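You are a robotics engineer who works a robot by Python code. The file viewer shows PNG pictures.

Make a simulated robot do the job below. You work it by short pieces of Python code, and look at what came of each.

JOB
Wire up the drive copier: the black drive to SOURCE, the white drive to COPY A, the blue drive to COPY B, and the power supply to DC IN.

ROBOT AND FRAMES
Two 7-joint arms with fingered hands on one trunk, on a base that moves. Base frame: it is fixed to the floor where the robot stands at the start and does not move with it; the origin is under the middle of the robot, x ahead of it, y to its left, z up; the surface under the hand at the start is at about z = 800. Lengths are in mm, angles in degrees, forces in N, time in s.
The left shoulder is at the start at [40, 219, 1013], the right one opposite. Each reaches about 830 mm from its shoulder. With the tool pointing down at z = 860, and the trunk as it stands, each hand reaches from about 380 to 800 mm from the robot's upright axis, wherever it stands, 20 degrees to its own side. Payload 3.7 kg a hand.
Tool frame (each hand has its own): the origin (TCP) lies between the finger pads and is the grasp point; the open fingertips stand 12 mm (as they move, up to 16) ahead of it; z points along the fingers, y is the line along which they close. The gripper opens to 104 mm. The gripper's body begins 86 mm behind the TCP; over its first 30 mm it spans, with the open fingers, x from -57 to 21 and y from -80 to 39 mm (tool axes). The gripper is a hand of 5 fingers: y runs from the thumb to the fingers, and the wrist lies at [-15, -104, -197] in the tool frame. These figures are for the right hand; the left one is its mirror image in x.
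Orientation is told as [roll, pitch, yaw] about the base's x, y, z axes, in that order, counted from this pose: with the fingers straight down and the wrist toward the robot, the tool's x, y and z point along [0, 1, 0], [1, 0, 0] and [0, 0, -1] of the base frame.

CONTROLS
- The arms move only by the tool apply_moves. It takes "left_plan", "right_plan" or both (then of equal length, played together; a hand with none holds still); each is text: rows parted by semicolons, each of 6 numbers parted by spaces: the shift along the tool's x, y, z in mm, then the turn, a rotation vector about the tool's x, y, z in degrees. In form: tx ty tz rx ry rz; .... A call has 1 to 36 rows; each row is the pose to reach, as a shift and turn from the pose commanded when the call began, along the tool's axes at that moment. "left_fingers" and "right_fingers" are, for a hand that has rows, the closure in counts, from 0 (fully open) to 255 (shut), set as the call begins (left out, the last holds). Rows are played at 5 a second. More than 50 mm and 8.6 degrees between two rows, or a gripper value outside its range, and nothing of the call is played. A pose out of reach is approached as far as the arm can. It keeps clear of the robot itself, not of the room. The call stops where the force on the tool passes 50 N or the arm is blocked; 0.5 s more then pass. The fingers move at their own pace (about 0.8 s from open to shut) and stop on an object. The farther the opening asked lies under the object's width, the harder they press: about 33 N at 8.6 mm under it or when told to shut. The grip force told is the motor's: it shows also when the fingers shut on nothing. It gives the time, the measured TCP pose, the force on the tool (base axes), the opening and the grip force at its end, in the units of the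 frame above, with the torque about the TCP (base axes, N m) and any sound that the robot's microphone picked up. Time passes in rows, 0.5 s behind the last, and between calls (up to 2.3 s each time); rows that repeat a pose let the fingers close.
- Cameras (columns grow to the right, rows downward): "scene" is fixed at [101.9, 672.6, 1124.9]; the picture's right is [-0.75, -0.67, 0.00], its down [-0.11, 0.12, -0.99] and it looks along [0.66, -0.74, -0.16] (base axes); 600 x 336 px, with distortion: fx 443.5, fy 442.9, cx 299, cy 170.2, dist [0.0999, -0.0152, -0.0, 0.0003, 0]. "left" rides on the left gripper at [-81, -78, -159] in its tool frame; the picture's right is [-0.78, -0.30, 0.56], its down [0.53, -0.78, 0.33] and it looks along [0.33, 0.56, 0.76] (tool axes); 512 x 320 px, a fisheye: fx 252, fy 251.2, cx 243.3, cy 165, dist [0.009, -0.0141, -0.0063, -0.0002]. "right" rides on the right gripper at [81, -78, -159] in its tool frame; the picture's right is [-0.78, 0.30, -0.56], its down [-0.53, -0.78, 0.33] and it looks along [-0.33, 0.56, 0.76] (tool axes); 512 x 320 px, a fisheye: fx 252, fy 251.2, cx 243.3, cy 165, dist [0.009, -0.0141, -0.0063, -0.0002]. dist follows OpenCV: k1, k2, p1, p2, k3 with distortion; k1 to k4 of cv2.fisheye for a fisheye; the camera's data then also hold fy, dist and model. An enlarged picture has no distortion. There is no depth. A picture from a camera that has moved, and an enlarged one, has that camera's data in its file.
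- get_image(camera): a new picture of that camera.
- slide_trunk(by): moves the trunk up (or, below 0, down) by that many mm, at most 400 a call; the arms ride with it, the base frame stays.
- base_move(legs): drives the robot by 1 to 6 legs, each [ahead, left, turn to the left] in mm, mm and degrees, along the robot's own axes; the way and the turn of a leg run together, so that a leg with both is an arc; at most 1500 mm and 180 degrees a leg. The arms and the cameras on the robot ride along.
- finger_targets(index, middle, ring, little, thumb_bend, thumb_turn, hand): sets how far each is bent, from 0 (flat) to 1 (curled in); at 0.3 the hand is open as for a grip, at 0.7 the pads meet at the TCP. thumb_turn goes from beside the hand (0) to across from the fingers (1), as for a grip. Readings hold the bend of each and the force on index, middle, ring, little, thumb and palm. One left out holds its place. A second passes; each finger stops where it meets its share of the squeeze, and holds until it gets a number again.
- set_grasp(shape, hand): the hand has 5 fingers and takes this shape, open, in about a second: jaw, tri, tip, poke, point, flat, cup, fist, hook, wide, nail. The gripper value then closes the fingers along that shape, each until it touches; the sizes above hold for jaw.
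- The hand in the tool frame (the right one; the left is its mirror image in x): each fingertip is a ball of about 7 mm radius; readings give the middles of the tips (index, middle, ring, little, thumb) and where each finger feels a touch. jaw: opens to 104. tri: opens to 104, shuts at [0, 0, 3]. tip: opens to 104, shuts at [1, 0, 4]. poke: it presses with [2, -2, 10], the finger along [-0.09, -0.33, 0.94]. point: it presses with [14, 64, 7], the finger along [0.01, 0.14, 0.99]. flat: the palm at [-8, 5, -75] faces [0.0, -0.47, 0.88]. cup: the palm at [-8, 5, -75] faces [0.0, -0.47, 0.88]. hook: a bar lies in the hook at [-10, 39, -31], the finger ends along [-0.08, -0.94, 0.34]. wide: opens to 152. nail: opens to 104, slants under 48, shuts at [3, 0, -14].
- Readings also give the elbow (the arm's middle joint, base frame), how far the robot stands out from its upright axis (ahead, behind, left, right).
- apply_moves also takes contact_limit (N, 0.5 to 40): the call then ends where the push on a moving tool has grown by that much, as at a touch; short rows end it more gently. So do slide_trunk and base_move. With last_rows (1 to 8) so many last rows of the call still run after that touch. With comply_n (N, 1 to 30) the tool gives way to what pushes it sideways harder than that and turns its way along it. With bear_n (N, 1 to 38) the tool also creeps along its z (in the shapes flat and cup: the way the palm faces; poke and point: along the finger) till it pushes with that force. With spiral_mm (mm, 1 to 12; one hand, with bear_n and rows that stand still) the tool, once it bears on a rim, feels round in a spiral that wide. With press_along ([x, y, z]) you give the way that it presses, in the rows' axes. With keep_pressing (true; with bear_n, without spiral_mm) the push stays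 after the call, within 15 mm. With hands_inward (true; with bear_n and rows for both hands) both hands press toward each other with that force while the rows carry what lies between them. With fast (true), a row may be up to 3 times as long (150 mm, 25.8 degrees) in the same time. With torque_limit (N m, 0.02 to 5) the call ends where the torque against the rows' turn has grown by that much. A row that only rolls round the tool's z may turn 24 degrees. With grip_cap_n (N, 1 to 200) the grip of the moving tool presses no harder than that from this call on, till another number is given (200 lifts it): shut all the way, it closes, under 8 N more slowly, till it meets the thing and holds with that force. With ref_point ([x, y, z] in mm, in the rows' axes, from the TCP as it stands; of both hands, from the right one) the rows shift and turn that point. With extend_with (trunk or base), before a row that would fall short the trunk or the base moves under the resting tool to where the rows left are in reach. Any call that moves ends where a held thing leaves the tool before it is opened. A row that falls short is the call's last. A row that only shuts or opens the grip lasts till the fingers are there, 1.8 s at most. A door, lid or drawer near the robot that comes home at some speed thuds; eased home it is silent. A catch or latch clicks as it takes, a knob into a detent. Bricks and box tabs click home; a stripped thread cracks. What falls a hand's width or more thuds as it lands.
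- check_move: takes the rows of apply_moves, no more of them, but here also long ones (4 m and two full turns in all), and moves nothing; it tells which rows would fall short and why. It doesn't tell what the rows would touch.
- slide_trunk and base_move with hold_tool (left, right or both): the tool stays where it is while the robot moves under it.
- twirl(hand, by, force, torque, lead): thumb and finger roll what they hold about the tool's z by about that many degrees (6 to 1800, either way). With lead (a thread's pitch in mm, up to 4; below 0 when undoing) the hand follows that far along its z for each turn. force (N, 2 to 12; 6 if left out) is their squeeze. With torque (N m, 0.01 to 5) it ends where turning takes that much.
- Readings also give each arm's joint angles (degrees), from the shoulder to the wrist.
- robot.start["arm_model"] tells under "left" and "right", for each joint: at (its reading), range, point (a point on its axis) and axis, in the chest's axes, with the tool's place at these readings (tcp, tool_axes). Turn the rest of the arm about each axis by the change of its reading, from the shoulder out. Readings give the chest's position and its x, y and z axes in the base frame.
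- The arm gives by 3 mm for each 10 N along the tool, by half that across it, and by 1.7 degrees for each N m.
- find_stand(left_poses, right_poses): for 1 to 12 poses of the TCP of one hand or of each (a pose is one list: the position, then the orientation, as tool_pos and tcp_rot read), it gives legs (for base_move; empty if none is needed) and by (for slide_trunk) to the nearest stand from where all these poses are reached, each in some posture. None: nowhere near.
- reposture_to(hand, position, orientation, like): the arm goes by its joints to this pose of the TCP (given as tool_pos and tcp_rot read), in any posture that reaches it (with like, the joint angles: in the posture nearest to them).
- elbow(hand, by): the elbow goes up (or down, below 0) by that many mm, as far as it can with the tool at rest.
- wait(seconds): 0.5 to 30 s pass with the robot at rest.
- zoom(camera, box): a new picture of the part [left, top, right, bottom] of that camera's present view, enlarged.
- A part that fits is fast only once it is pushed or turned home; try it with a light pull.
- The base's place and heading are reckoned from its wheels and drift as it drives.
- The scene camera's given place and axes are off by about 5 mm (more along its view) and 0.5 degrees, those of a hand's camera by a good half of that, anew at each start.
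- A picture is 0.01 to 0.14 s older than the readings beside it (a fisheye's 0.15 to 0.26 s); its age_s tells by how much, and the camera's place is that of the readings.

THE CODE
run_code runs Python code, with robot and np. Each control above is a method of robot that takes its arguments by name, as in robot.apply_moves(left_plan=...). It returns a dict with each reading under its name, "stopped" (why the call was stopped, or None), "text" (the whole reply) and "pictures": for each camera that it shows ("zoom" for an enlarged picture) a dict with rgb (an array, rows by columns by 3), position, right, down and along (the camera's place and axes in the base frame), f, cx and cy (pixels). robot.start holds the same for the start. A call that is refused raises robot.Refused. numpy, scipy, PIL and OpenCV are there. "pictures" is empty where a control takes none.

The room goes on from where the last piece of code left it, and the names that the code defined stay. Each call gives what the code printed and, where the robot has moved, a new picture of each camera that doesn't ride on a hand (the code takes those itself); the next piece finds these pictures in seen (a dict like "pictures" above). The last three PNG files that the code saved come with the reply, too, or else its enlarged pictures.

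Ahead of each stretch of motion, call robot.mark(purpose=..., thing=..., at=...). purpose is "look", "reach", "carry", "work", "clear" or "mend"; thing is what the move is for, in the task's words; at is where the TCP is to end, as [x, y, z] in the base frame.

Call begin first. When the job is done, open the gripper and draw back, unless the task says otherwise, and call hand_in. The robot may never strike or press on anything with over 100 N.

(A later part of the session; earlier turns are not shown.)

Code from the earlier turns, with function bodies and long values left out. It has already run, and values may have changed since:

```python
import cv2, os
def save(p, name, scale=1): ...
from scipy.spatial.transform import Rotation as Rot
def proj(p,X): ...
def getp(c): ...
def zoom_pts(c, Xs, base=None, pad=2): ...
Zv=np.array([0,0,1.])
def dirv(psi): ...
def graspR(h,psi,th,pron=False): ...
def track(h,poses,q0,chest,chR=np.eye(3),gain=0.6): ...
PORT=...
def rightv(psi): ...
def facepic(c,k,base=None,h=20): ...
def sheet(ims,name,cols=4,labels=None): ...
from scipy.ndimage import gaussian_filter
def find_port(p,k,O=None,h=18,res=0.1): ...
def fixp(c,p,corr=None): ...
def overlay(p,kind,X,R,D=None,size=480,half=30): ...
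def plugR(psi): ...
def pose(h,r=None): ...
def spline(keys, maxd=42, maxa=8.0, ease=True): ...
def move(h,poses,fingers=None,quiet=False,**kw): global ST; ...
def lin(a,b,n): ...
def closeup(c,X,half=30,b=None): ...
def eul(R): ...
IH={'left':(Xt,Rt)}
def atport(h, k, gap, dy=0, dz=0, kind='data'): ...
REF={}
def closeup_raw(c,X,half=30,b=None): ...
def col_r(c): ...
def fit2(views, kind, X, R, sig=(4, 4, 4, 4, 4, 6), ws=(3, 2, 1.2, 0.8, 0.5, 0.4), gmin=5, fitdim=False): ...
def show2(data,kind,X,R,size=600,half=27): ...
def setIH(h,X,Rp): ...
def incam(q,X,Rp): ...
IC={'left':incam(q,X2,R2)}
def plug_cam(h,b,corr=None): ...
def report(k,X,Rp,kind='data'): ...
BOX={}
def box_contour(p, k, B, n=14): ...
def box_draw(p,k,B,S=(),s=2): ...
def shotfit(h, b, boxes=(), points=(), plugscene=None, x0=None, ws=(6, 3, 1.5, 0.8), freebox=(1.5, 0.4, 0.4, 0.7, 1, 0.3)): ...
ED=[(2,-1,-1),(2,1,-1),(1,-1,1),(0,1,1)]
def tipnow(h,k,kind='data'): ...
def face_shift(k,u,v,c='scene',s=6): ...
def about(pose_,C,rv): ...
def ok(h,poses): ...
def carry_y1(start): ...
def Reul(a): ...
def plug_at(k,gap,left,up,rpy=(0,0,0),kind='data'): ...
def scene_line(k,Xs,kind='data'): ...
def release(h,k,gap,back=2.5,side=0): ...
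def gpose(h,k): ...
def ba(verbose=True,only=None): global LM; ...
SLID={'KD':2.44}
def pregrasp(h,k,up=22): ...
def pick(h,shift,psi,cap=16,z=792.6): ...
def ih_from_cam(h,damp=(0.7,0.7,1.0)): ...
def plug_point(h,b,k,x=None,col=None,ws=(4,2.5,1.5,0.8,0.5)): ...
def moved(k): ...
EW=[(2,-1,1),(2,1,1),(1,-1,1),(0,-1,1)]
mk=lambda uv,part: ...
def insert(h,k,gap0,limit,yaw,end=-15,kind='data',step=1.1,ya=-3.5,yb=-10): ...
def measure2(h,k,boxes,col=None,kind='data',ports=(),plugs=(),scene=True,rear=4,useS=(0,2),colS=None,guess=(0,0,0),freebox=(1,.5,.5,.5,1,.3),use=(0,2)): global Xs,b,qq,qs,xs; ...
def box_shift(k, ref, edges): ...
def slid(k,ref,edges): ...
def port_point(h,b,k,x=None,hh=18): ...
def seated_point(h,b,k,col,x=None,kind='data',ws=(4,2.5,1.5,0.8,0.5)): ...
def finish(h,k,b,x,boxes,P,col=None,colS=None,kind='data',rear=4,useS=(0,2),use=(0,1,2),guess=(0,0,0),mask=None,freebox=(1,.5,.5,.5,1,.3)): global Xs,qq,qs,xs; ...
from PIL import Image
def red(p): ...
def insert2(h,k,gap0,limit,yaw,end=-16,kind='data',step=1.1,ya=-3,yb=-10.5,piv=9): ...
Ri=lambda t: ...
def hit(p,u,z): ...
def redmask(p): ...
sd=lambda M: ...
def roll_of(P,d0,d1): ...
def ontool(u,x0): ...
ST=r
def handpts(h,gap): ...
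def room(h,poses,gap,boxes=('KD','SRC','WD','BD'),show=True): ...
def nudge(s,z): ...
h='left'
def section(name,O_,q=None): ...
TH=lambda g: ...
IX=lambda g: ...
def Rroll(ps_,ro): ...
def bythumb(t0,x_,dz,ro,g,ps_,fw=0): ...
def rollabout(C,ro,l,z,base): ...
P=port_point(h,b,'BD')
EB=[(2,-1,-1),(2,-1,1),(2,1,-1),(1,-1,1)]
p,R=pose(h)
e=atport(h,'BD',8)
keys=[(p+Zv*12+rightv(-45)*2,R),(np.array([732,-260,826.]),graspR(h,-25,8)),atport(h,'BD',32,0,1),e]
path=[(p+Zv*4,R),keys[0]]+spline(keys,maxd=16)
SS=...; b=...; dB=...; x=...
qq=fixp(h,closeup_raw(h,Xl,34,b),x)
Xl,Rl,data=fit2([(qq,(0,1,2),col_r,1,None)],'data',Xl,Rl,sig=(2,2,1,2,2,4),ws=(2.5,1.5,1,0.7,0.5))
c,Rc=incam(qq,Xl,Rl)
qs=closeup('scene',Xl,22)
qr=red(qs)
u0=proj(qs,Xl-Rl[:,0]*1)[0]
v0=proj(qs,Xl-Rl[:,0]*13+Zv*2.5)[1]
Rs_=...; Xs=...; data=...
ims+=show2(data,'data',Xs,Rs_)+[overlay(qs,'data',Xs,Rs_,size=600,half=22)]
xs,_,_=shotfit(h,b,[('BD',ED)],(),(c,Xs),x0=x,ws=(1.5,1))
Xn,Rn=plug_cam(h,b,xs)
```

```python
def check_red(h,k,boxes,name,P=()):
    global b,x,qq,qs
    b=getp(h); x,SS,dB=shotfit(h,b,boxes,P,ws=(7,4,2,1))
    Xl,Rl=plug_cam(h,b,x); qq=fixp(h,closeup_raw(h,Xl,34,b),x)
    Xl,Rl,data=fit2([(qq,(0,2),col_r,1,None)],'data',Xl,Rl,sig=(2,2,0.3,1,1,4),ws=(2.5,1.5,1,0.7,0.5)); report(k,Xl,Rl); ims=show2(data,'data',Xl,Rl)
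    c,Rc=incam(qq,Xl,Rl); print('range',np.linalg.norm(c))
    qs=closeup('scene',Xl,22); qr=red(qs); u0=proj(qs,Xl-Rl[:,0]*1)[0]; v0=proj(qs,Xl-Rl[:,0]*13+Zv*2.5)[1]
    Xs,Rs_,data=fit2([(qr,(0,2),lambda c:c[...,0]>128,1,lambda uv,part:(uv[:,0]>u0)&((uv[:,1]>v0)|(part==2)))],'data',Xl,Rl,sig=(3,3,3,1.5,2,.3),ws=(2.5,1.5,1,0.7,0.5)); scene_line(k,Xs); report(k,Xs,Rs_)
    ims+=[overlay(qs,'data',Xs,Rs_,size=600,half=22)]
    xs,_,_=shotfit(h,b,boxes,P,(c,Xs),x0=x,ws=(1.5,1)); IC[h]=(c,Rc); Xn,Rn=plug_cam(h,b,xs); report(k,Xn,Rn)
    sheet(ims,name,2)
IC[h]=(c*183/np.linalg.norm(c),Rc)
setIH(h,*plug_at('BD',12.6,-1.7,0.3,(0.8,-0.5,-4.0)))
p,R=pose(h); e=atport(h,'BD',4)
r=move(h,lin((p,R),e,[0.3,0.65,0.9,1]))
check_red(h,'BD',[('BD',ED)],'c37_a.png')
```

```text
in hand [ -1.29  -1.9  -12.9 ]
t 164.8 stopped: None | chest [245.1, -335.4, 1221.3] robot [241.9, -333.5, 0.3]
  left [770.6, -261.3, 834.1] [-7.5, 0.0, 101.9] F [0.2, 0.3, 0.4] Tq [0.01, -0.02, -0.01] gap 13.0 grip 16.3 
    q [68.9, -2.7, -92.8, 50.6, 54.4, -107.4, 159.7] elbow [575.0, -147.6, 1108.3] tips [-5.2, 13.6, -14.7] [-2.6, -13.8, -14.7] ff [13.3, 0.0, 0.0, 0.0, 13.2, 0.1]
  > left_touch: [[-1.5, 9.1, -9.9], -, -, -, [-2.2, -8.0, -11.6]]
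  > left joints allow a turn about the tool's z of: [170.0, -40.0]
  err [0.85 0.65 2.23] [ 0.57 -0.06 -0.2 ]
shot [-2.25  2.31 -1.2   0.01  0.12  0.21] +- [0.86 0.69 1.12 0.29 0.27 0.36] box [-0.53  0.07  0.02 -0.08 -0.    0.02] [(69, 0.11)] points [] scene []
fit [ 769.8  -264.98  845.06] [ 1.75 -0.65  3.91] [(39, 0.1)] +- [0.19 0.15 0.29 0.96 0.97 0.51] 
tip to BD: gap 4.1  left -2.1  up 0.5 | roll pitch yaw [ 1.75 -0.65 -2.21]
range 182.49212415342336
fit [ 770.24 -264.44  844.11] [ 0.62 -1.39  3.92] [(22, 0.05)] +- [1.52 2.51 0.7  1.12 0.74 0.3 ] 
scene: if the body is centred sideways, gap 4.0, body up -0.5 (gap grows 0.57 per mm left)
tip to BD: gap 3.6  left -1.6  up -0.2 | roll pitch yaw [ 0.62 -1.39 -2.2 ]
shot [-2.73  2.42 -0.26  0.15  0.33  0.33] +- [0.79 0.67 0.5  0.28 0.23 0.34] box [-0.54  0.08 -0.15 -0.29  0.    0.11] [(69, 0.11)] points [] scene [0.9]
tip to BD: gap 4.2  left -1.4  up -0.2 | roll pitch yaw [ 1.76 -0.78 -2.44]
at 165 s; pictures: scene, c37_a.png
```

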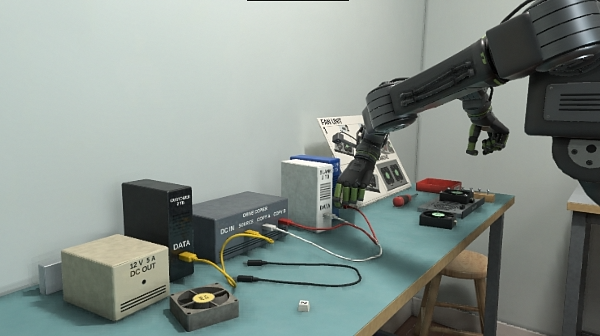

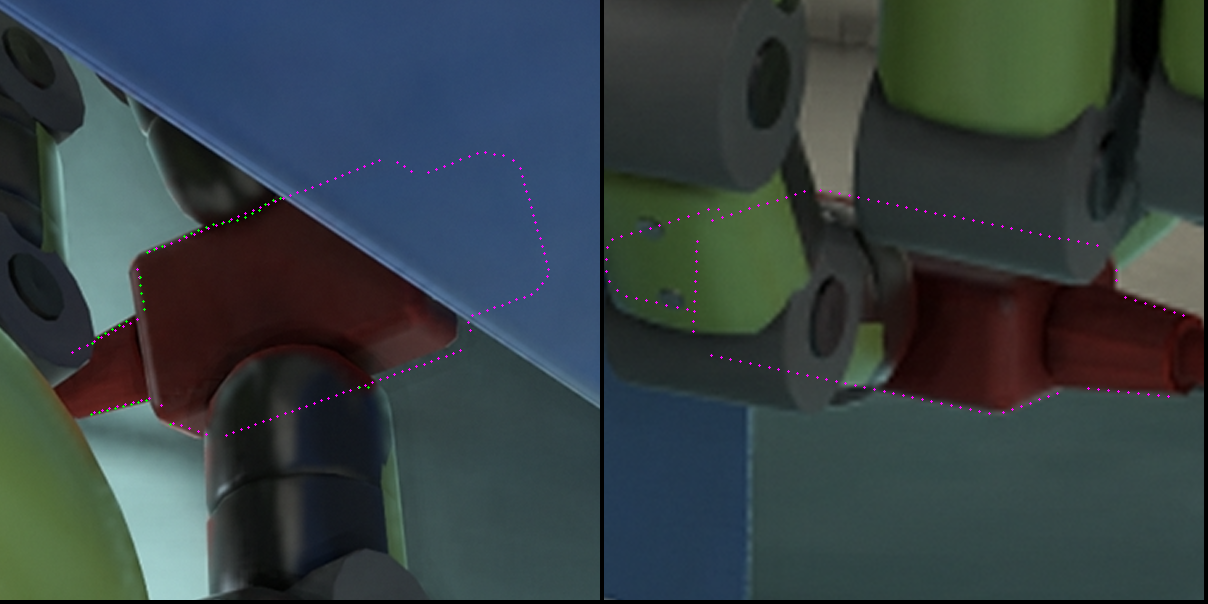

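```python
def red2(p,t=9,s=4):
    im=gaussian_filter(np.asarray(p['rgb']).astype(np.float32),(0.7,0.7,0)); a=im[...,0]-0.5*(im[...,1]+im[...,2]); a=255/(1+np.exp(-(a-t)/s))
    q=dict((k,v) for k,v in p.items() if not k.startswith('_')); q['rgb']=np.repeat(a[...,None],3,2).astype(np.uint8); return q
O,ps=PORT['BD']
E0,E1=proj(qq,np.array([O+rightv(ps)*27+dirv(ps)*1,O+rightv(ps)*27+dirv(ps)*1+Zv*60]))
nrm=np.array([-(E1-E0)[1],(E1-E0)[0]]); nrm/=np.linalg.norm(nrm); Xl,Rl=plug_cam(h,b,x); nrm*=np.sign((proj(qq,Xl-Rl[:,0]*15)-E0)@nrm)
msk=lambda uv,part:(uv-E0)@nrm>10
X0_,R0_=Xl-Rl[:,0]*0.7-rightv(ps)*0.5,Rl@Reul((0,0,2))
ims=[]
for pic,col in((qq,None),(red2(qq,0,5),lambda c:c[...,0]>128)):
    Xa,Ra,data=fit2([(pic,(0,2),col,1,msk)],'data',X0_,R0_,sig=(2,2,0.3,1,1,4),ws=(1.2,0.8,0.5)); report('BD',Xa,Ra); ims+=show2(data,'data',Xa,Ra)
    c,Rc=incam(qq,Xa,Ra); print(np.linalg.norm(c))
    xs,_,_=shotfit(h,b,[('BD',ED)],(),(c,Xs+dirv(ps)*0+ (np.array([770.24,-264.44,844.11])-Xs)),x0=x,ws=(1.5,1)); IC[h]=(c,Rc); Xn,Rn=plug_cam(h,b,xs); report('BD',Xn,Rn)
sheet(ims,'c38_a.png',2)
```

```text
fit [ 768.88 -264.56  844.87] [ 1.64 -0.94  5.56] [(57, 0.1)] +- [0.19 0.12 0.28 0.9  0.94 0.44] 
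tip to BD: gap 5.0  left -0.9  up 0.4 | roll pitch yaw [ 1.64 -0.94 -0.56]
183.1478608585189
shot [-2.68  2.38 -0.58  0.24  0.31  0.37] +- [0.79 0.67 0.5  0.27 0.23 0.35] box [-0.04  0.07 -0.29 -0.17  0.    0.16] [(69, 0.14)] points [] scene [1.6]
tip to BD: gap 4.9  left -0.1  up 0.1 | roll pitch yaw [ 1.72 -1.06 -0.86]
fit [ 768.77 -264.68  845.16] [ 1.09 -0.64  4.94] [(46, 0.1)] +- [0.18 0.12 0.29 0.92 0.93 0.46] 
tip to BD: gap 5.1  left -1.3  up 0.6 | roll pitch yaw [ 1.09 -0.64 -1.18]
182.89738425736562
shot [-2.82  2.44 -0.3   0.29  0.37  0.39] +- [0.79 0.67 0.5  0.27 0.23 0.35] box [-0.1   0.07 -0.32 -0.23  0.    0.17] [(69, 0.15)] points [] scene [1.7]
tip to BD: gap 5.0  left -0.3  up 0.0 | roll pitch yaw [ 1.18 -0.81 -1.54]
at 165 s; pictures: c38_a.png
```

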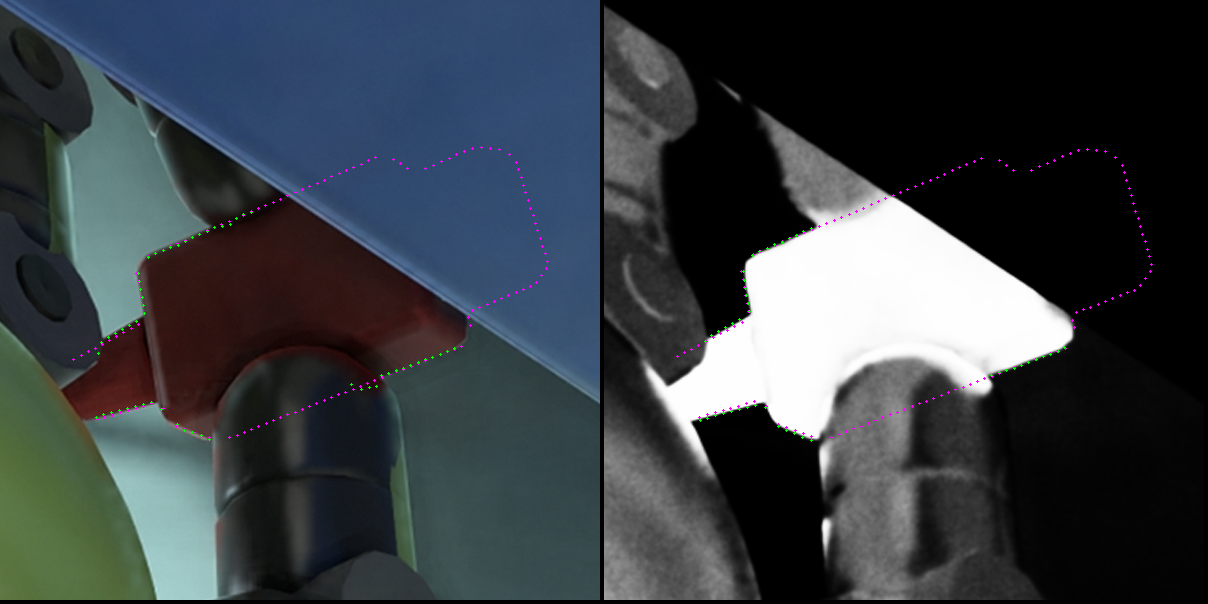

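```python
setIH(h,*plug_at('BD',4.8,-0.3,0.0,(0.5,-0.3,-0.9)))
robot.mark(purpose='work',thing='red cable plug into the blue drive',at=[float(v) for v in atport(h,'BD',-9)[0]])
r=insert2(h,'BD',4.8,11,4,end=-15.5)
print([face_shift('BD',*r_[2:]) for r_ in REF['BD'][3:]])
save(closeup('scene',PORT['BD'][0]-dirv(6)*15,40),'c39_b.png',2)
b=getp(h); save(closeup(h,PORT['BD'][0]-dirv(6)*20,36,b),'c39_a.png',1.3)
```

```text
in hand [  0.71  -2.11 -10.81]
t 168.4 stopped: stopped in row 15 (left hand): the force on the tool changed by as much as was asked; the commanded pose now lies on the row's line, as far along as the tool got | chest [244.8, -335.4, 1221.3] robot [242.0, -333.5, 0.3]
  left [784.0, -261.3, 833.0] [-7.1, 1.0, 106.9] F [-1.3, 0.1, 0.5] Tq [0.02, -0.02, -0.03] gap 13.4 grip 16.0 
    q [69.0, -6.4, -90.9, 40.8, 54.8, -106.0, 158.3] elbow [570.0, -168.0, 1109.8] tips [-4.8, 13.4, -14.4] [-3.0, -13.3, -15.1] ff [14.3, 0.0, 0.0, 0.0, 14.0, 0.0]
  > left_touch: [[-2.6, 8.9, -11.2], -, -, -, [-3.1, -7.6, -14.4]]
  > left joints allow a turn about the tool's z of: [170.0, -20.0]
  > stopped in row 15 (left hand): the force on the tool changed by as much as was asked; the commanded pose now lies on the row's line, as far along as the tool got
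  err [-5.63 -2.11 -1.19] [-0.53 -0.11  0.1 ]
tip to BD: gap -8.7  left 0.3  up -1.2 | roll pitch yaw [-0.54 -0.02  4.1 ]
[(np.float64(-0.15), np.float64(0.0), 0.67), (np.float64(-4.95), np.float64(0.75), 0.9), (np.float64(-4.95), np.float64(0.75), 0.97), (np.float64(-4.95), np.float64(0.75), 0.89)]
at 168 s; pictures: scene, c39_b.png, c39_a.png
```

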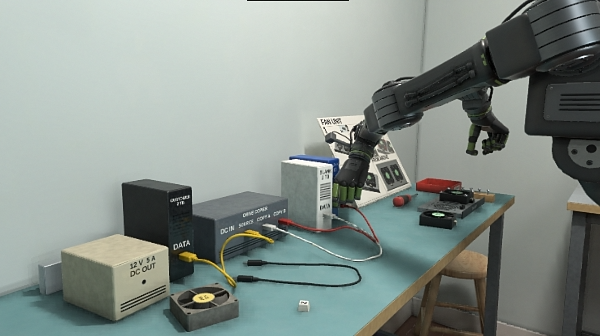

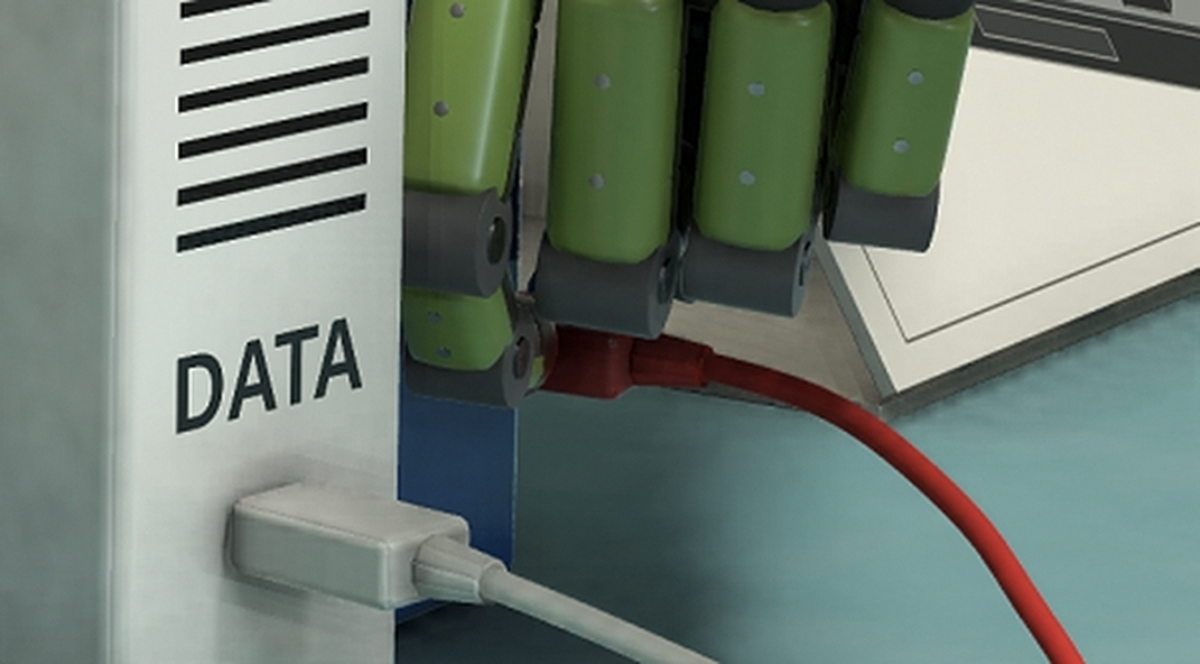

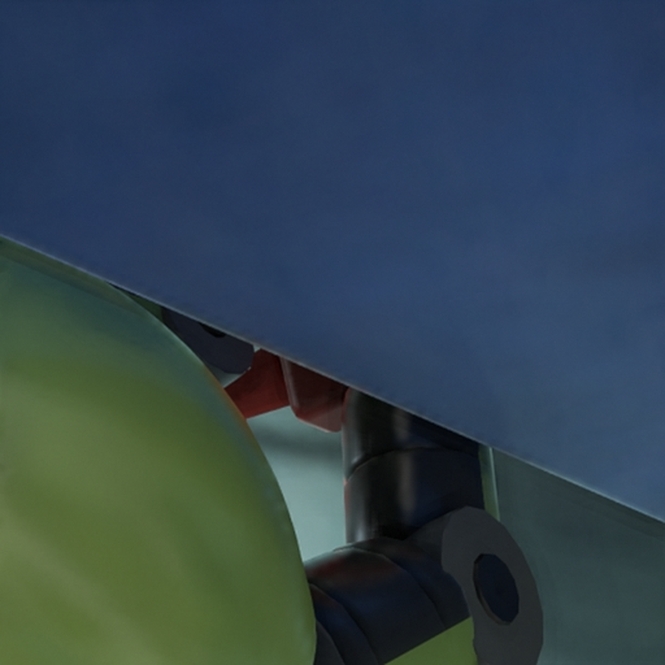

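```python
O0,ps=PORT['BD'][0].copy(),PORT['BD'][1]; BD0=O0.copy()
def bd_slide():
    u=np.median([face_shift('BD',*r_[2:],s=14)[0] for r_ in REF['BD'][4:]]) if False else None
    keep=PORT['BD'][0].copy(); PORT['BD'][0]=BD0.copy(); res=[face_shift('BD',*r_[2:],s=20) for r_ in REF['BD'][5:6]]; PORT['BD'][0]=keep
    v=(BD0+Zv*104-fixp('scene',robot.start['pictures']['scene'])['position'])@plugR(ps); s=-res[0][0]*v[0]/-v[1]
    print('face',res,'slide %.2f'%s); return s
s=bd_slide(); SLID['BD']=s; PORT['BD'][0]=BD0+dirv(ps)*s
def scene_red(k,g0,yaw=0,name=None,sy=3):
    Xl,Rl=plug_at(k,g0,0,0,(0,0,yaw)); qs=closeup('scene',Xl,22); qr=red(qs); u0=proj(qs,Xl-Rl[:,0]*1)[0]; v0=proj(qs,Xl-Rl[:,0]*13+Zv*2.5)[1]
    Xs,Rs_,data=fit2([(qr,(0,2),lambda c:c[...,0]>128,1,lambda uv,part:(uv[:,0]>u0)&((uv[:,1]>v0)|(part==2)))],'data',Xl,Rl,sig=(3,.3,1.5,2,2,sy),ws=(3,2,1.5,1,0.7,0.5)); scene_line(k,Xs); report(k,Xs,Rs_)
    return [overlay(qs,'data',Xs,Rs_,size=600,half=22)]
ims=scene_red('BD',-5,-2)
x,SS,dB=shotfit(h,b,[('BD',ED)],ws=(7,4,2,1)); Xl,Rl=plug_cam(h,b,x); report('BD',Xl,Rl)
ims.append(overlay(fixp(h,closeup_raw(h,Xl,34,b),x),'data',Xl,Rl,size=600,half=27)); sheet(ims,'c40_a.png',2)
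```

```text
face [(np.float64(-5.0), np.float64(0.65), 0.97)] slide 2.96
fit [ 779.13 -261.9   845.44] [-0.34 -0.87  7.6 ] [(28, 0.09)] +- [0.49 0.3  0.23 1.39 0.82 2.47] 
scene: if the body is centred sideways, gap -3.0, body up 0.4 (gap grows 0.58 per mm left)
tip to BD: gap -2.5  left 1.4  up 0.9 | roll pitch yaw [-0.34 -0.87  1.48]
shot [-1.15  1.78 -0.58 -0.03 -0.07  0.21] +- [0.86 0.65 0.97 0.26 0.28 0.36] box [-0.5   0.09  0.04 -0.02 -0.    0.  ] [(73, 0.12)] points [] scene []
tip to BD: gap -5.3  left -0.3  up -0.3 | roll pitch yaw [ 0.13 -0.29  3.93]
at 168 s; pictures: c40_a.png
```

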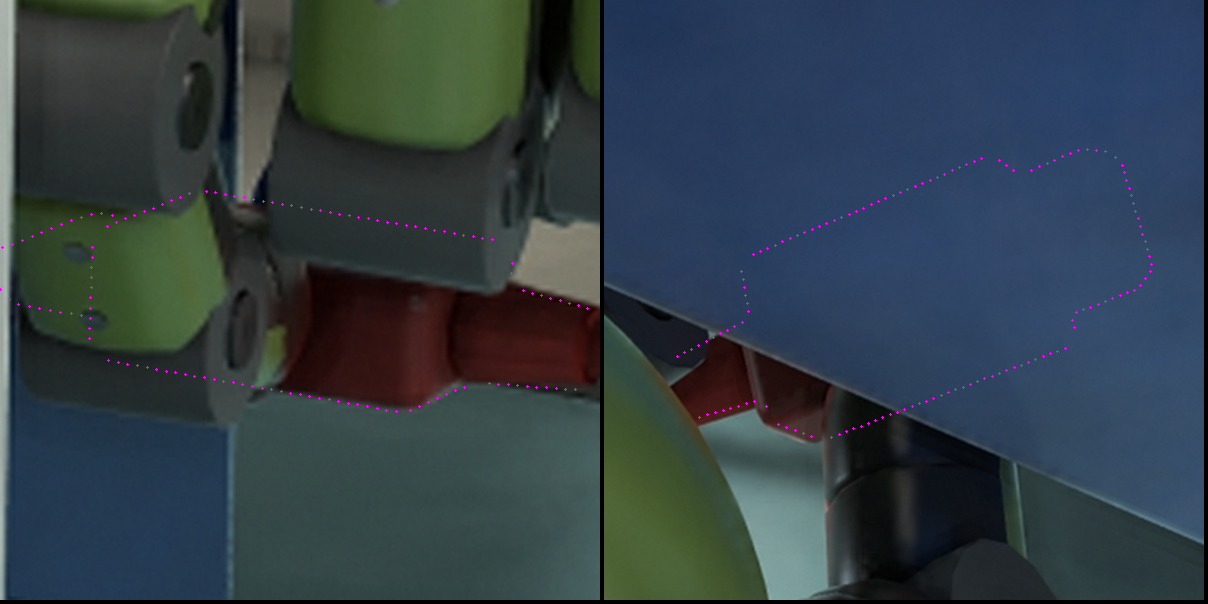

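```python
def wiggle(h,k,seq,limit,piv=7,pitch=0):
    p,R=pose(h); O,ps=PORT[k]; d=dirv(ps); C=O-d*piv; path=[]
    for i,(s,a) in enumerate(seq):
        pp,RR=about((p,R),p+R@IH[h][0],rightv(ps)*pitch*min(1,(i+1)/3)); pp,RR=about((pp,RR),C,Zv*a); path.append((pp+d*s,RR))
    return move(h,path,contact_limit=limit)
r=wiggle(h,'BD',[(1.5,-1),(3,-2.5),(4,-4),(4.6,-2),(5.2,0),(5.8,1),(6.4,-1.5),(7,-4),(7.6,-2),(8.3,0),(9.1,0),(10,0),(10,0)],11,pitch=1.2)
s=bd_slide(); SLID['BD']=s; PORT['BD'][0]=BD0+dirv(ps)*s; tipnow(h,'BD')
ims=scene_red('BD',-7,0)
b=getp(h); x,SS,dB=shotfit(h,b,[('BD',ED)],ws=(7,4,2,1)); Xl,Rl=plug_cam(h,b,x); report('BD',Xl,Rl)
ims.append(overlay(fixp(h,closeup_raw(h,Xl,34,b),x),'data',Xl,Rl,size=600,half=27)); sheet(ims,'c41_a.png',2)
```

```text
t 171.1 stopped: None | chest [243.7, -335.7, 1222.4] robot [241.9, -333.5, 0.3]
  left [789.6, -260.6, 833.3] [-8.3, 0.8, 107.0] F [-7.9, -1.0, 0.3] Tq [0.07, -0.11, -0.02] gap 13.4 grip 16.5 
    q [68.9, -7.7, -90.6, 37.5, 53.3, -104.9, 156.9] elbow [572.0, -176.5, 1110.2] tips [-3.0, 12.6, -15.3] [-3.1, -14.6, -14.9] ff [14.8, 0.1, 0.0, 0.1, 12.7, 0.0]
  > left_touch: [[0.7, 10.2, -10.9], -, -, -, [-2.6, -8.4, -13.4]]
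  > left joints allow a turn about the tool's z of: [170.0, -10.0]
  err [-4.56 -0.39  0.26] [0.41 0.1  0.12]
face [(np.float64(-13.25), np.float64(2.0), 0.97)] slide 7.85
tip to BD: gap -6.3  left 0.3  up -0.5 | roll pitch yaw [-0.2  -1.19  4.21]
fit [ 784.46 -262.22  845.06] [ 0.72 -0.39  8.94] [(29, 0.08)] +- [0.5  0.3  0.23 1.42 0.82 2.54] 
scene: if the body is centred sideways, gap -2.9, body up 0.2 (gap grows 0.58 per mm left)
tip to BD: gap -2.9  left 1.1  up 0.4 | roll pitch yaw [ 0.72 -0.39  2.82]
shot [-1.48  2.75  0.3   0.   -0.12  0.1 ] +- [0.85 0.64 0.97 0.25 0.27 0.36] box [-0.41  0.1   0.05  0.05  0.    0.  ] [(74, 0.14)] points [] scene []
tip to BD: gap -7.3  left -0.4  up 0.3 | roll pitch yaw [ 0.41 -1.2   4.25]
at 171 s; pictures: scene, c41_a.png
```

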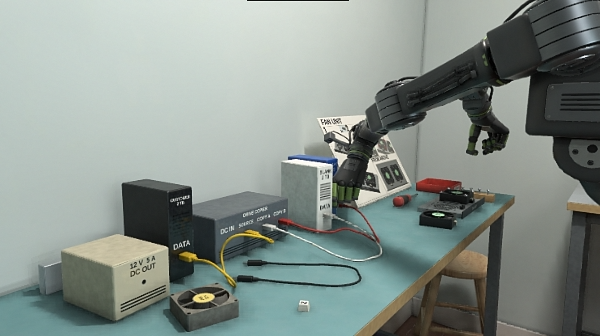

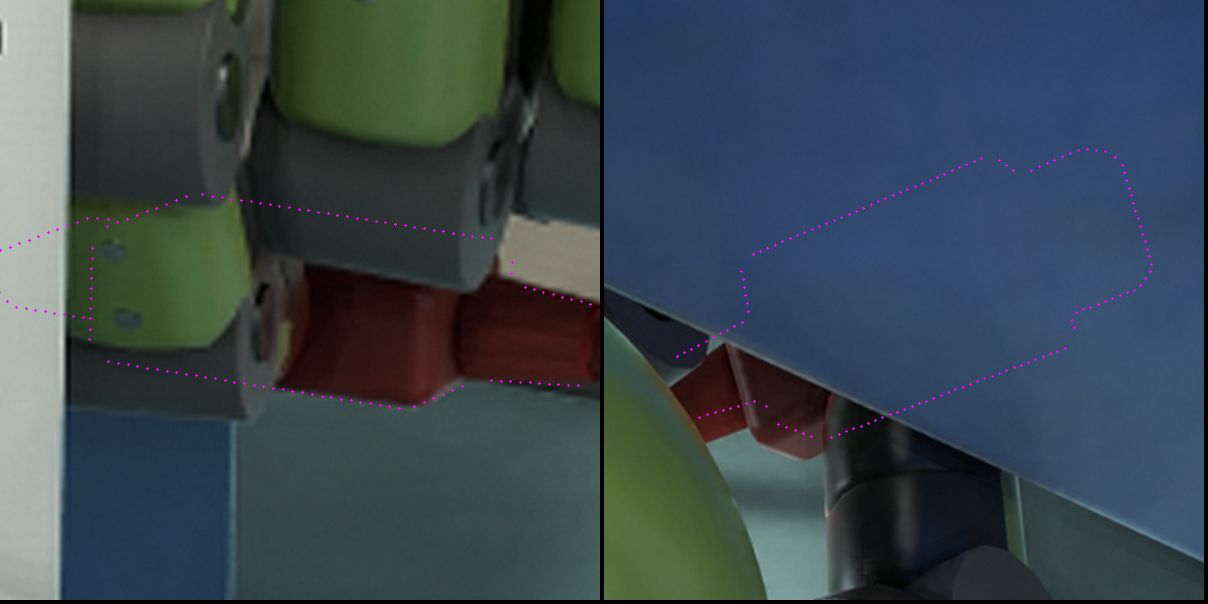

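```python
def rearfit(h,k,col=col_r,side=27,g=(0,0,0),dy=0,kind='data'):
    global qq
    O,ps=PORT[k]; Xl,Rl=plug_cam(h,b,x); qq=fixp(h,closeup_raw(h,Xl,34,b),x)
    E0,E1=proj(qq,np.array([O+rightv(ps)*side+dirv(ps)*1,O+rightv(ps)*side+dirv(ps)*1+Zv*60]))
    nrm=np.array([-(E1-E0)[1],(E1-E0)[0]]); nrm/=np.linalg.norm(nrm); nrm*=np.sign((proj(qq,Xl-Rl[:,0]*60)-E0)@nrm)
    msk=lambda uv,part:(uv-E0)@nrm>8
    Xa,Ra,data=fit2([(qq,(0,2),col,1,msk)],kind,Xl+Rl@np.array(g,float),Rl@Reul((0,0,dy)),sig=(2,2,0.2,1,1,4),ws=(2,1.2,0.8,0.5)); report(k,Xa,Ra)
    print('body centre left %.2f'%(-(Xa-O)@rightv(ps))); return show2(data,kind,Xa,Ra,size=700)
ims=rearfit(h,'BD',g=(-1.5,-1.2,0),dy=3); sheet(ims,'c42_a.png',2); save(b,'c42_b.png',2)
```

```text
fit [ 787.97 -265.04  844.63] [ 0.35 -1.32 13.73] [(11, 0.05)] +- [0.69 0.8  0.2  1.   0.99 2.43] 
tip to BD: gap -5.9  left -0.2  up 0.3 | roll pitch yaw [ 0.35 -1.32  7.61]
body centre left -3.21
at 171 s; pictures: c42_a.png, c42_b.png
```

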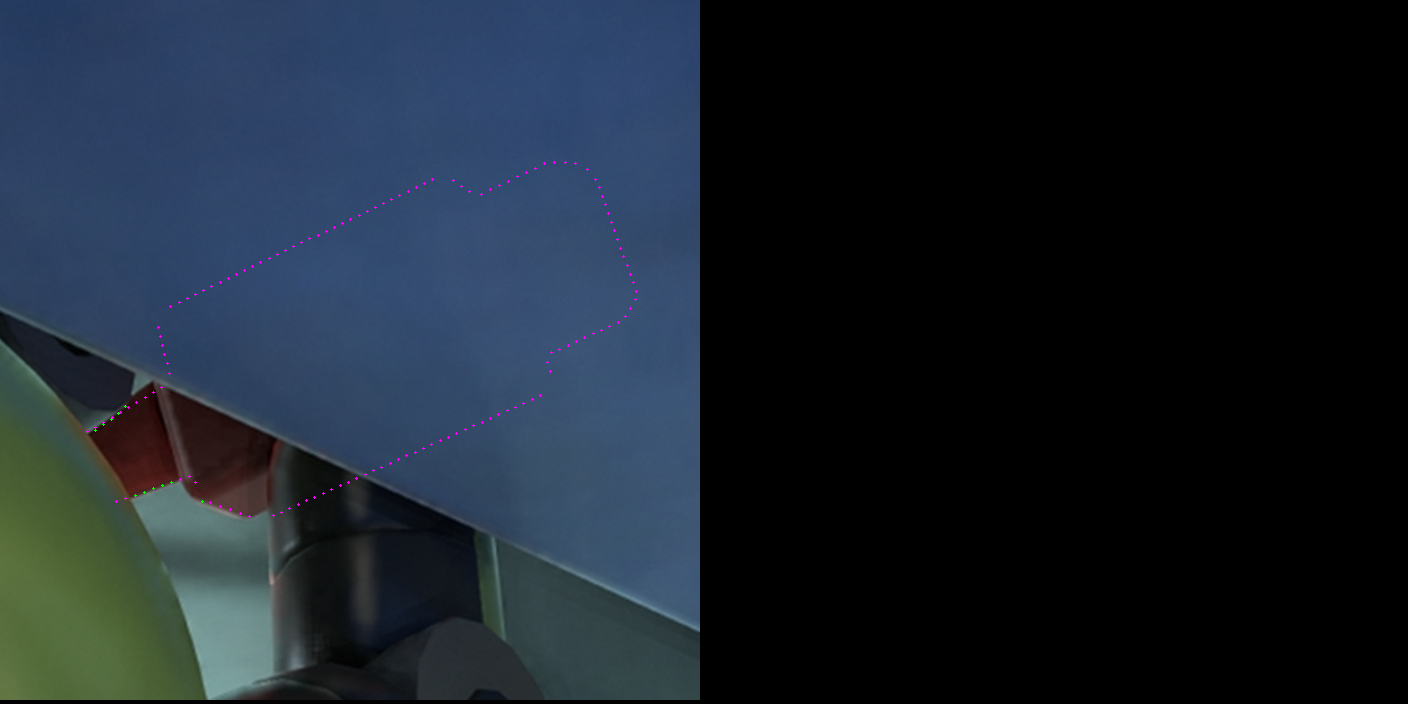

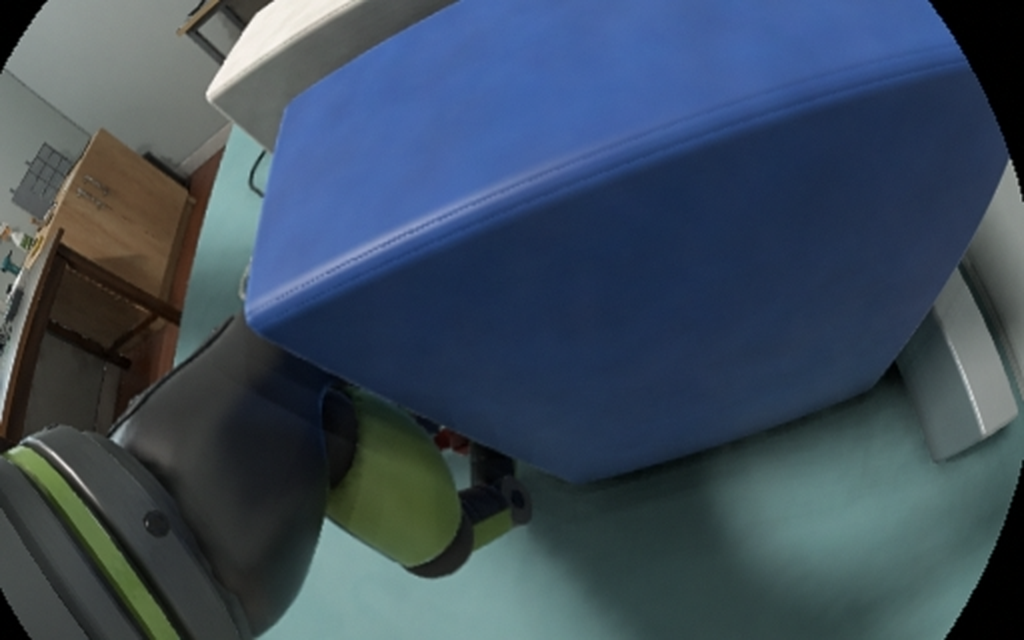

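```python
r=wiggle(h,'BD',[(0,-2.5),(0.2,-5),(0.5,-7),(1,-8),(1.8,-8.5),(2.6,-8.5),(3.4,-8.5),(4.2,-8.5),(5,-8.5),(5,-8.5)],6,piv=0)
s=bd_slide(); SLID['BD']=s; PORT['BD'][0]=BD0+dirv(ps)*s; tipnow(h,'BD')
ims=scene_red('BD',-8,0)
b=getp(h); x,SS,dB=shotfit(h,b,[('BD',ED)],ws=(7,4,2,1))
ims+=rearfit(h,'BD',g=(-1.5,-1.2,0),dy=3); sheet([cv2.resize(i,(600,600)) for i in ims],'c43_a.png',2)
```

```text
t 173.3 stopped: None | chest [242.1, -333.4, 1220.9] robot [241.9, -333.5, 0.3]
  left [793.3, -258.4, 831.1] [-7.9, 1.2, 98.7] F [-10.6, -1.5, 0.5] Tq [0.02, -0.14, 0.02] gap 13.4 grip 15.7 
    q [69.1, -3.8, -91.8, 45.4, 51.5, -103.4, 153.1] elbow [574.9, -153.4, 1108.8] tips [-3.0, 12.6, -15.3] [-3.1, -14.6, -14.9] ff [13.3, 0.1, 0.0, 0.0, 12.6, 0.0]
  > left_touch: [[-1.5, 8.5, -12.5], -, -, -, [-2.8, -7.5, -13.9]]
  > left joints allow a turn about the tool's z of: [240.0, -20.0]
  err [-1.35 -0.48 -2.2 ] [-0.46  0.34  0.19]
face [(np.float64(-16.55), np.float64(2.6), 0.96)] slide 9.81
tip to BD: gap -8.0  left -0.8  up -2.8 | roll pitch yaw [-0.65 -0.84 -4.08]
fit [ 789.85 -261.62  844.6 ] [-0.18 -1.81  8.14] [(27, 0.06)] +- [0.46 0.3  0.23 1.35 0.76 2.38] 
scene: if the body is centred sideways, gap -6.4, body up -0.2 (gap grows 0.59 per mm left)
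tip to BD: gap -6.4  left 0.8  up 0.5 | roll pitch yaw [-0.18 -1.81  2.02]
shot [-0.66  2.76 -1.84 -0.02 -0.06  0.09] +- [0.85 0.63 0.97 0.24 0.24 0.36] box [-0.61  0.05 -0.02 -0.06  0.    0.02] [(75, 0.07)] points [] scene []
fit [ 790.95 -262.64  844.14] [-0.07 -1.02  8.4 ] [(13, 0.13)] +- [0.76 0.84 0.2  1.   0.99 2.62] 
tip to BD: gap -7.4  left -0.2  up -0.3 | roll pitch yaw [-0.07 -1.02  2.28]
body centre left -1.14
at 173 s; pictures: scene, c43_a.png
```

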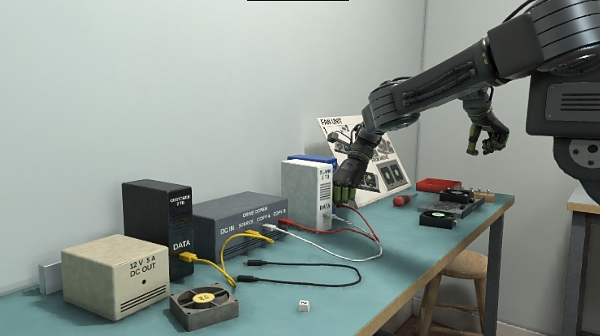

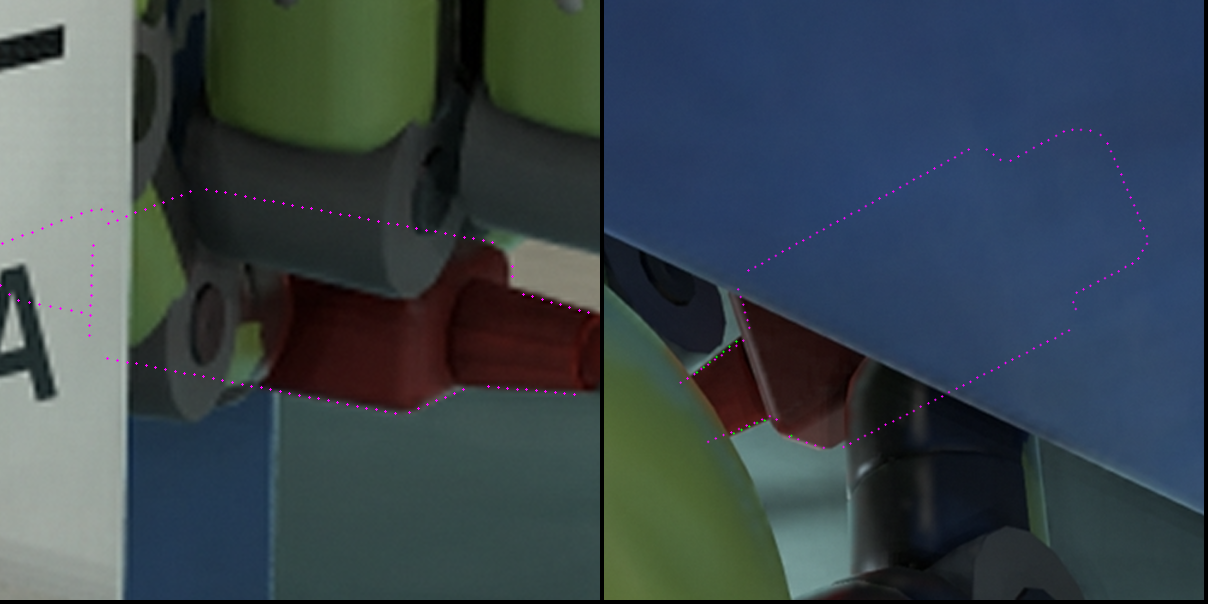

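```python
r=wiggle(h,'BD',[(0,-1.5),(0.4,-3),(1.0,-3.5),(1.7,-3.5),(2.4,-3),(3.1,-2.5),(3.6,-2.5),(3.6,-2.5)],5,piv=0)
s=bd_slide(); SLID['BD']=s; PORT['BD'][0]=BD0+dirv(ps)*s; tipnow(h,'BD')
ims=scene_red('BD',-8.5,0)
b=getp(h); x,SS,dB=shotfit(h,b,[('BD',ED)],ws=(7,4,2,1))
ims+=rearfit(h,'BD',g=(-1.5,-1.2,0),dy=4); sheet([cv2.resize(i,(600,600)) for i in ims],'c44_a.png',2)
```

```text
t 175.3 stopped: stopped in row 7 (left hand): the force on the tool changed by as much as was asked; the commanded pose now lies on the row's line, as far along as the tool got | chest [244.4, -335.9, 1220.7] robot [242.0, -333.5, 0.3]
  left [797.7, -256.8, 833.9] [-8.3, 1.0, 95.8] F [-4.1, 0.4, 1.6] Tq [-0.03, -0.09, -0.06] gap 13.4 grip 16.3 
    q [69.2, -2.7, -92.3, 47.8, 50.4, -102.8, 151.7] elbow [576.7, -147.5, 1108.0] tips [-3.0, 12.6, -15.3] [-3.1, -14.6, -14.9] ff [14.4, 0.1, 0.1, 0.0, 13.4, 0.1]
  > left_touch: [[-1.1, 8.5, -11.4], -, -, -, [-1.8, -8.1, -13.2]]
  > left joints allow a turn about the tool's z of: [160.0, -20.0]
  > heard: snap
  > stopped in row 7 (left hand): the force on the tool changed by as much as was asked; the commanded pose now lies on the row's line, as far along as the tool got
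  err [0.74 0.66 2.8 ] [ 0.24 -0.38 -0.39]
face [(np.float64(-19.7), np.float64(3.2), 0.77)] slide 11.68
tip to BD: gap -10.4  left -0.7  up 0.2 | roll pitch yaw [-0.4  -1.21 -6.98]
fit [ 794.77 -261.08  844.69] [-0.25 -1.36  6.92] [(24, 0.03)] +- [0.49 0.3  0.26 1.34 0.78 2.42] 
scene: if the body is centred sideways, gap -9.5, body up -0.2 (gap grows 0.59 per mm left)
tip to BD: gap -9.5  left 0.3  up 0.4 | roll pitch yaw [-0.25 -1.36  0.8 ]
shot [-1.45  2.89 -1.55  0.04  0.02  0.15] +- [0.83 0.62 0.96 0.24 0.23 0.35] box [-0.72  0.09  0.03 -0.06  0.    0.02] [(77, 0.09)] points [] scene []
fit [ 795.72 -260.62  844.87] [ 0.2  -1.58  3.99] [(14, 0.04)] +- [0.94 0.86 0.2  1.   0.99 2.54] 
tip to BD: gap -10.4  left -0.5  up 0.6 | roll pitch yaw [ 0.2  -1.58 -2.13]
body centre left 0.36
at 175 s; pictures: scene, c44_a.png
```

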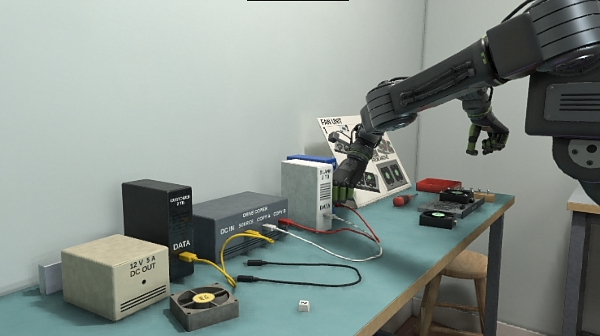

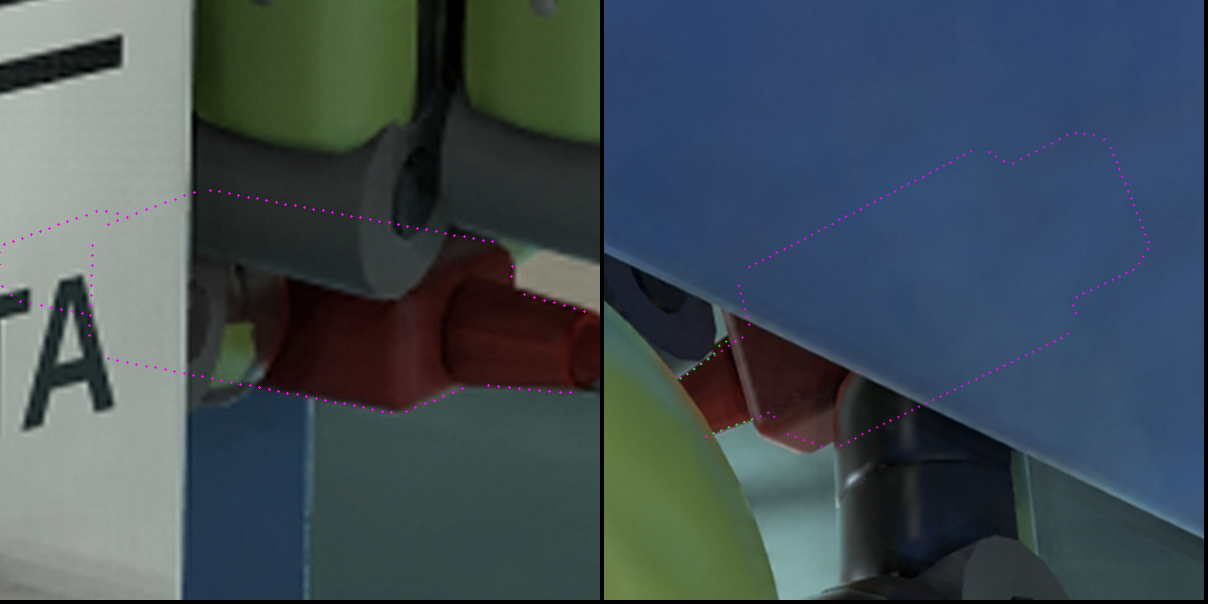

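```python
O,ps=PORT['CPB']; d=dirv(ps)
def Rg(ps_,tilt,ro): return Rot.from_rotvec(np.radians(ro)*dirv(ps_)).as_matrix()@graspR('left',ps_,tilt)
MID=np.array([-2.7,-0.5,-12.0])
def bootpose(back,up,tilt=12,ro=-8,yaw=0):
    R_=Rg(ps+yaw,tilt,ro); return (O-d*back+Zv*up-R_@MID,R_)
for a in[(8,0),(12,0),(12,-8),(15,-8),(12,-14)]:
    print(a,end=' '); room(h,[bootpose(31,0,*a),bootpose(36,25,*a)],16)
p,R=pose(h); Ob,pb=PORT['BD']; db=dirv(pb); Rs=graspR(h,pb,8); Ri=lambda t:lin((p,R),(p,Rs),[t])[0][1]
rel=[(p-db*1.5,R),(p-db*3,Ri(0.3)),(p-db*5+Zv*4,Ri(0.7)),(p-db*9+Zv*15,Rs),(p-db*20+Zv*34,Rs)]
hv=bootpose(38,22)
keys=[rel[-1],(np.array([712,-235,905.]),graspR(h,6,9)),(np.array([680,-130,915.]),Rg(6,11,-4)),(np.array([715,-58,890.]),hv[1]),hv]
trav=spline(keys,maxd=45); room(h,rel+trav,22); print(len(trav))
ok(h,rel+trav+[bootpose(36,0),bootpose(28,0)])
for t in track(h,rel+trav,ST['left_joint angles'],np.array(ST['chest position']))[::2]: print(np.round(t[0]),round(t[1],1),round(t[3]),t[4])
save(closeup('scene',np.array([690,-150,835.]),140),'c45_a.png',2)
```

```text
(8, 0) {'SRC-index': (21, 0), 'SRC-thumb': (23, 0), 'WD-thumb': (3, 0), 'WD-palm': (-14, 0), 'WD-camera': (14, 0)}
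(12, 0) {'SRC-index': (22, 0), 'SRC-thumb': (24, 0), 'WD-thumb': (4, 0), 'WD-palm': (-8, 0), 'WD-camera': (17, 0)}
(12, -8) {'SRC-index': (22, 0), 'SRC-thumb': (24, 0), 'WD-thumb': (17, 0), 'WD-palm': (7, 0)}
(15, -8) {'SRC-index': (23, 0), 'SRC-thumb': (24, 0), 'WD-thumb': (17, 0), 'WD-palm': (10, 0)}
(12, -14) {'SRC-index': (22, 0), 'SRC-thumb': (23, 0), 'WD-thumb': (27, 0), 'WD-palm': (20, 0)}
{'SRC-index': (29, 13), 'WD-index': (17, 0), 'BD-index': (1, 0), 'WD-curled': (28, 0), 'BD-curled': (18, 0), 'WD-thumb': (18, 13), 'BD-thumb': (3, 0), 'WD-palm': (21, 13), 'BD-palm': (5, 0)}
9
left hand would fall short: row 8, 9 (row 8: joint 6, 7 at its end (1 is at the shoulder); short by 31.0 mm and 1.0 degrees; another posture of the arm reaches the last pose; with extend_with the robot looks for a place from which the rows are in reach)
[  66.   -2.  -84.   48.   42. -106.  149.] 0.0 9 [ 571.92 -148.68 1092.78]
[  64.   -3.  -80.   49.   37. -109.  148.] 0.0 6 [ 568.49 -149.87 1085.61]
[  72.    1.  -92.   59.   54. -110.  157.] 0.0 5 [ 585.14 -130.35 1123.51]
[  83.    9. -106.   82.   73. -109.  172.] 1.2 0 [ 596.75  -85.97 1180.03]
[  76.   27.  -94.  105.   63. -115.  172.] 10.0 0 [ 566.03   10.65 1151.09]
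[  73.   44.  -90.  109.   55. -109.  165.] 0.0 6 [ 516.02   88.04 1149.5 ]
[  59.   42.  -76.   95.   43. -105.  150.] 0.0 10 [ 499.23   82.52 1099.09]
at 175 s; pictures: scene, c45_a.png
```

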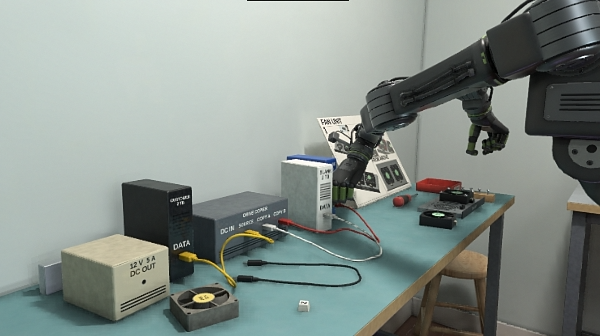

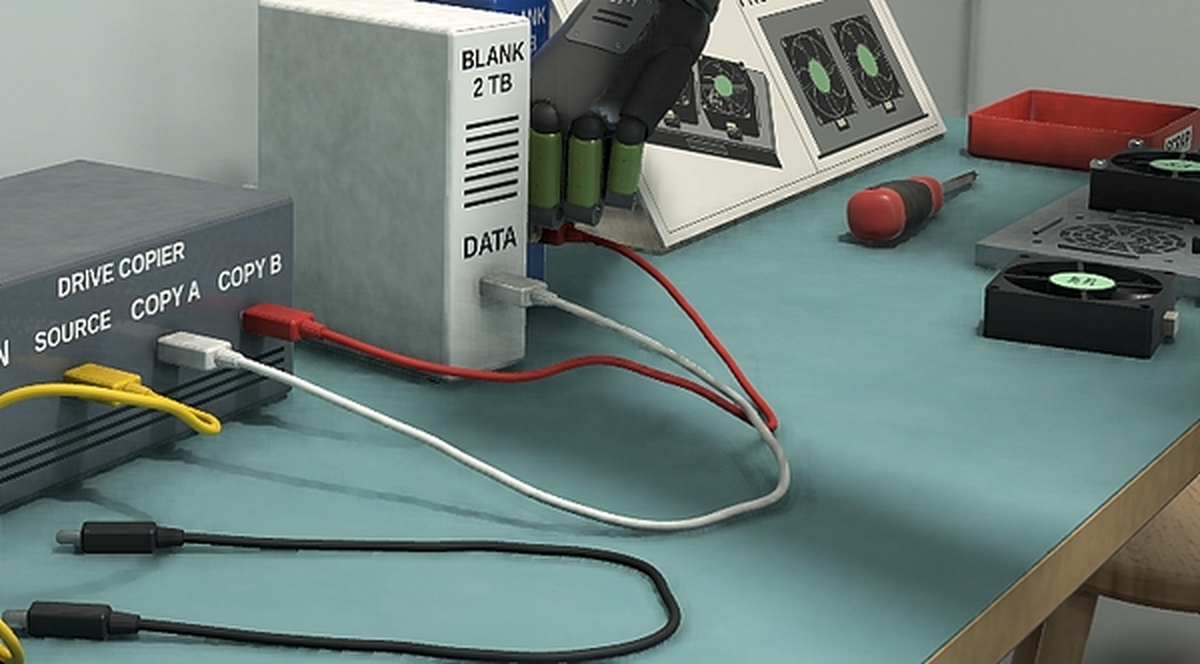

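```python
def bootpose(back,up,tilt=12,ro=-13,yaw=0):
    R_=Rg(ps+yaw,tilt,ro); return (O-d*back+Zv*up-R_@MID,R_)
hv=bootpose(38,20)
for hd_,tl,z_ in[(-15,6,885),(-25,6,885)]:
    keys=[rel[-1],(np.array([715,-245,z_]),Rg(hd_*0.6,tl,-2)),(np.array([682,-160,z_+5]),Rg(hd_,tl,-6)),(np.array([700,-70,z_-3]),Rg(hd_*0.3,10,-12)),hv]
    trav=spline(keys,maxd=45); room(h,trav,22); print(len(trav))
    ok(h,rel+trav+[bootpose(36,0),bootpose(28,0)])
    print([round(t[3]) for t in track(h,rel+trav,ST['left_joint angles'],np.array(ST['chest position']))])
```

```text
{'SRC-index': (29, 9), 'WD-index': (19, 1), 'WD-thumb': (26, 9)}
10
every row is in reach
[9, 8, 6, 5, 5, 8, 9, 10, 9, 10, 11, 13, 14, 14, 13]
{'SRC-index': (29, 10), 'WD-index': (19, 2), 'BD-index': (27, 0), 'WD-thumb': (26, 10)}
11
every row is in reach
[9, 8, 6, 5, 5, 8, 9, 10, 10, 11, 13, 14, 15, 15, 14, 13]
at 175 s; pictures: scene
```

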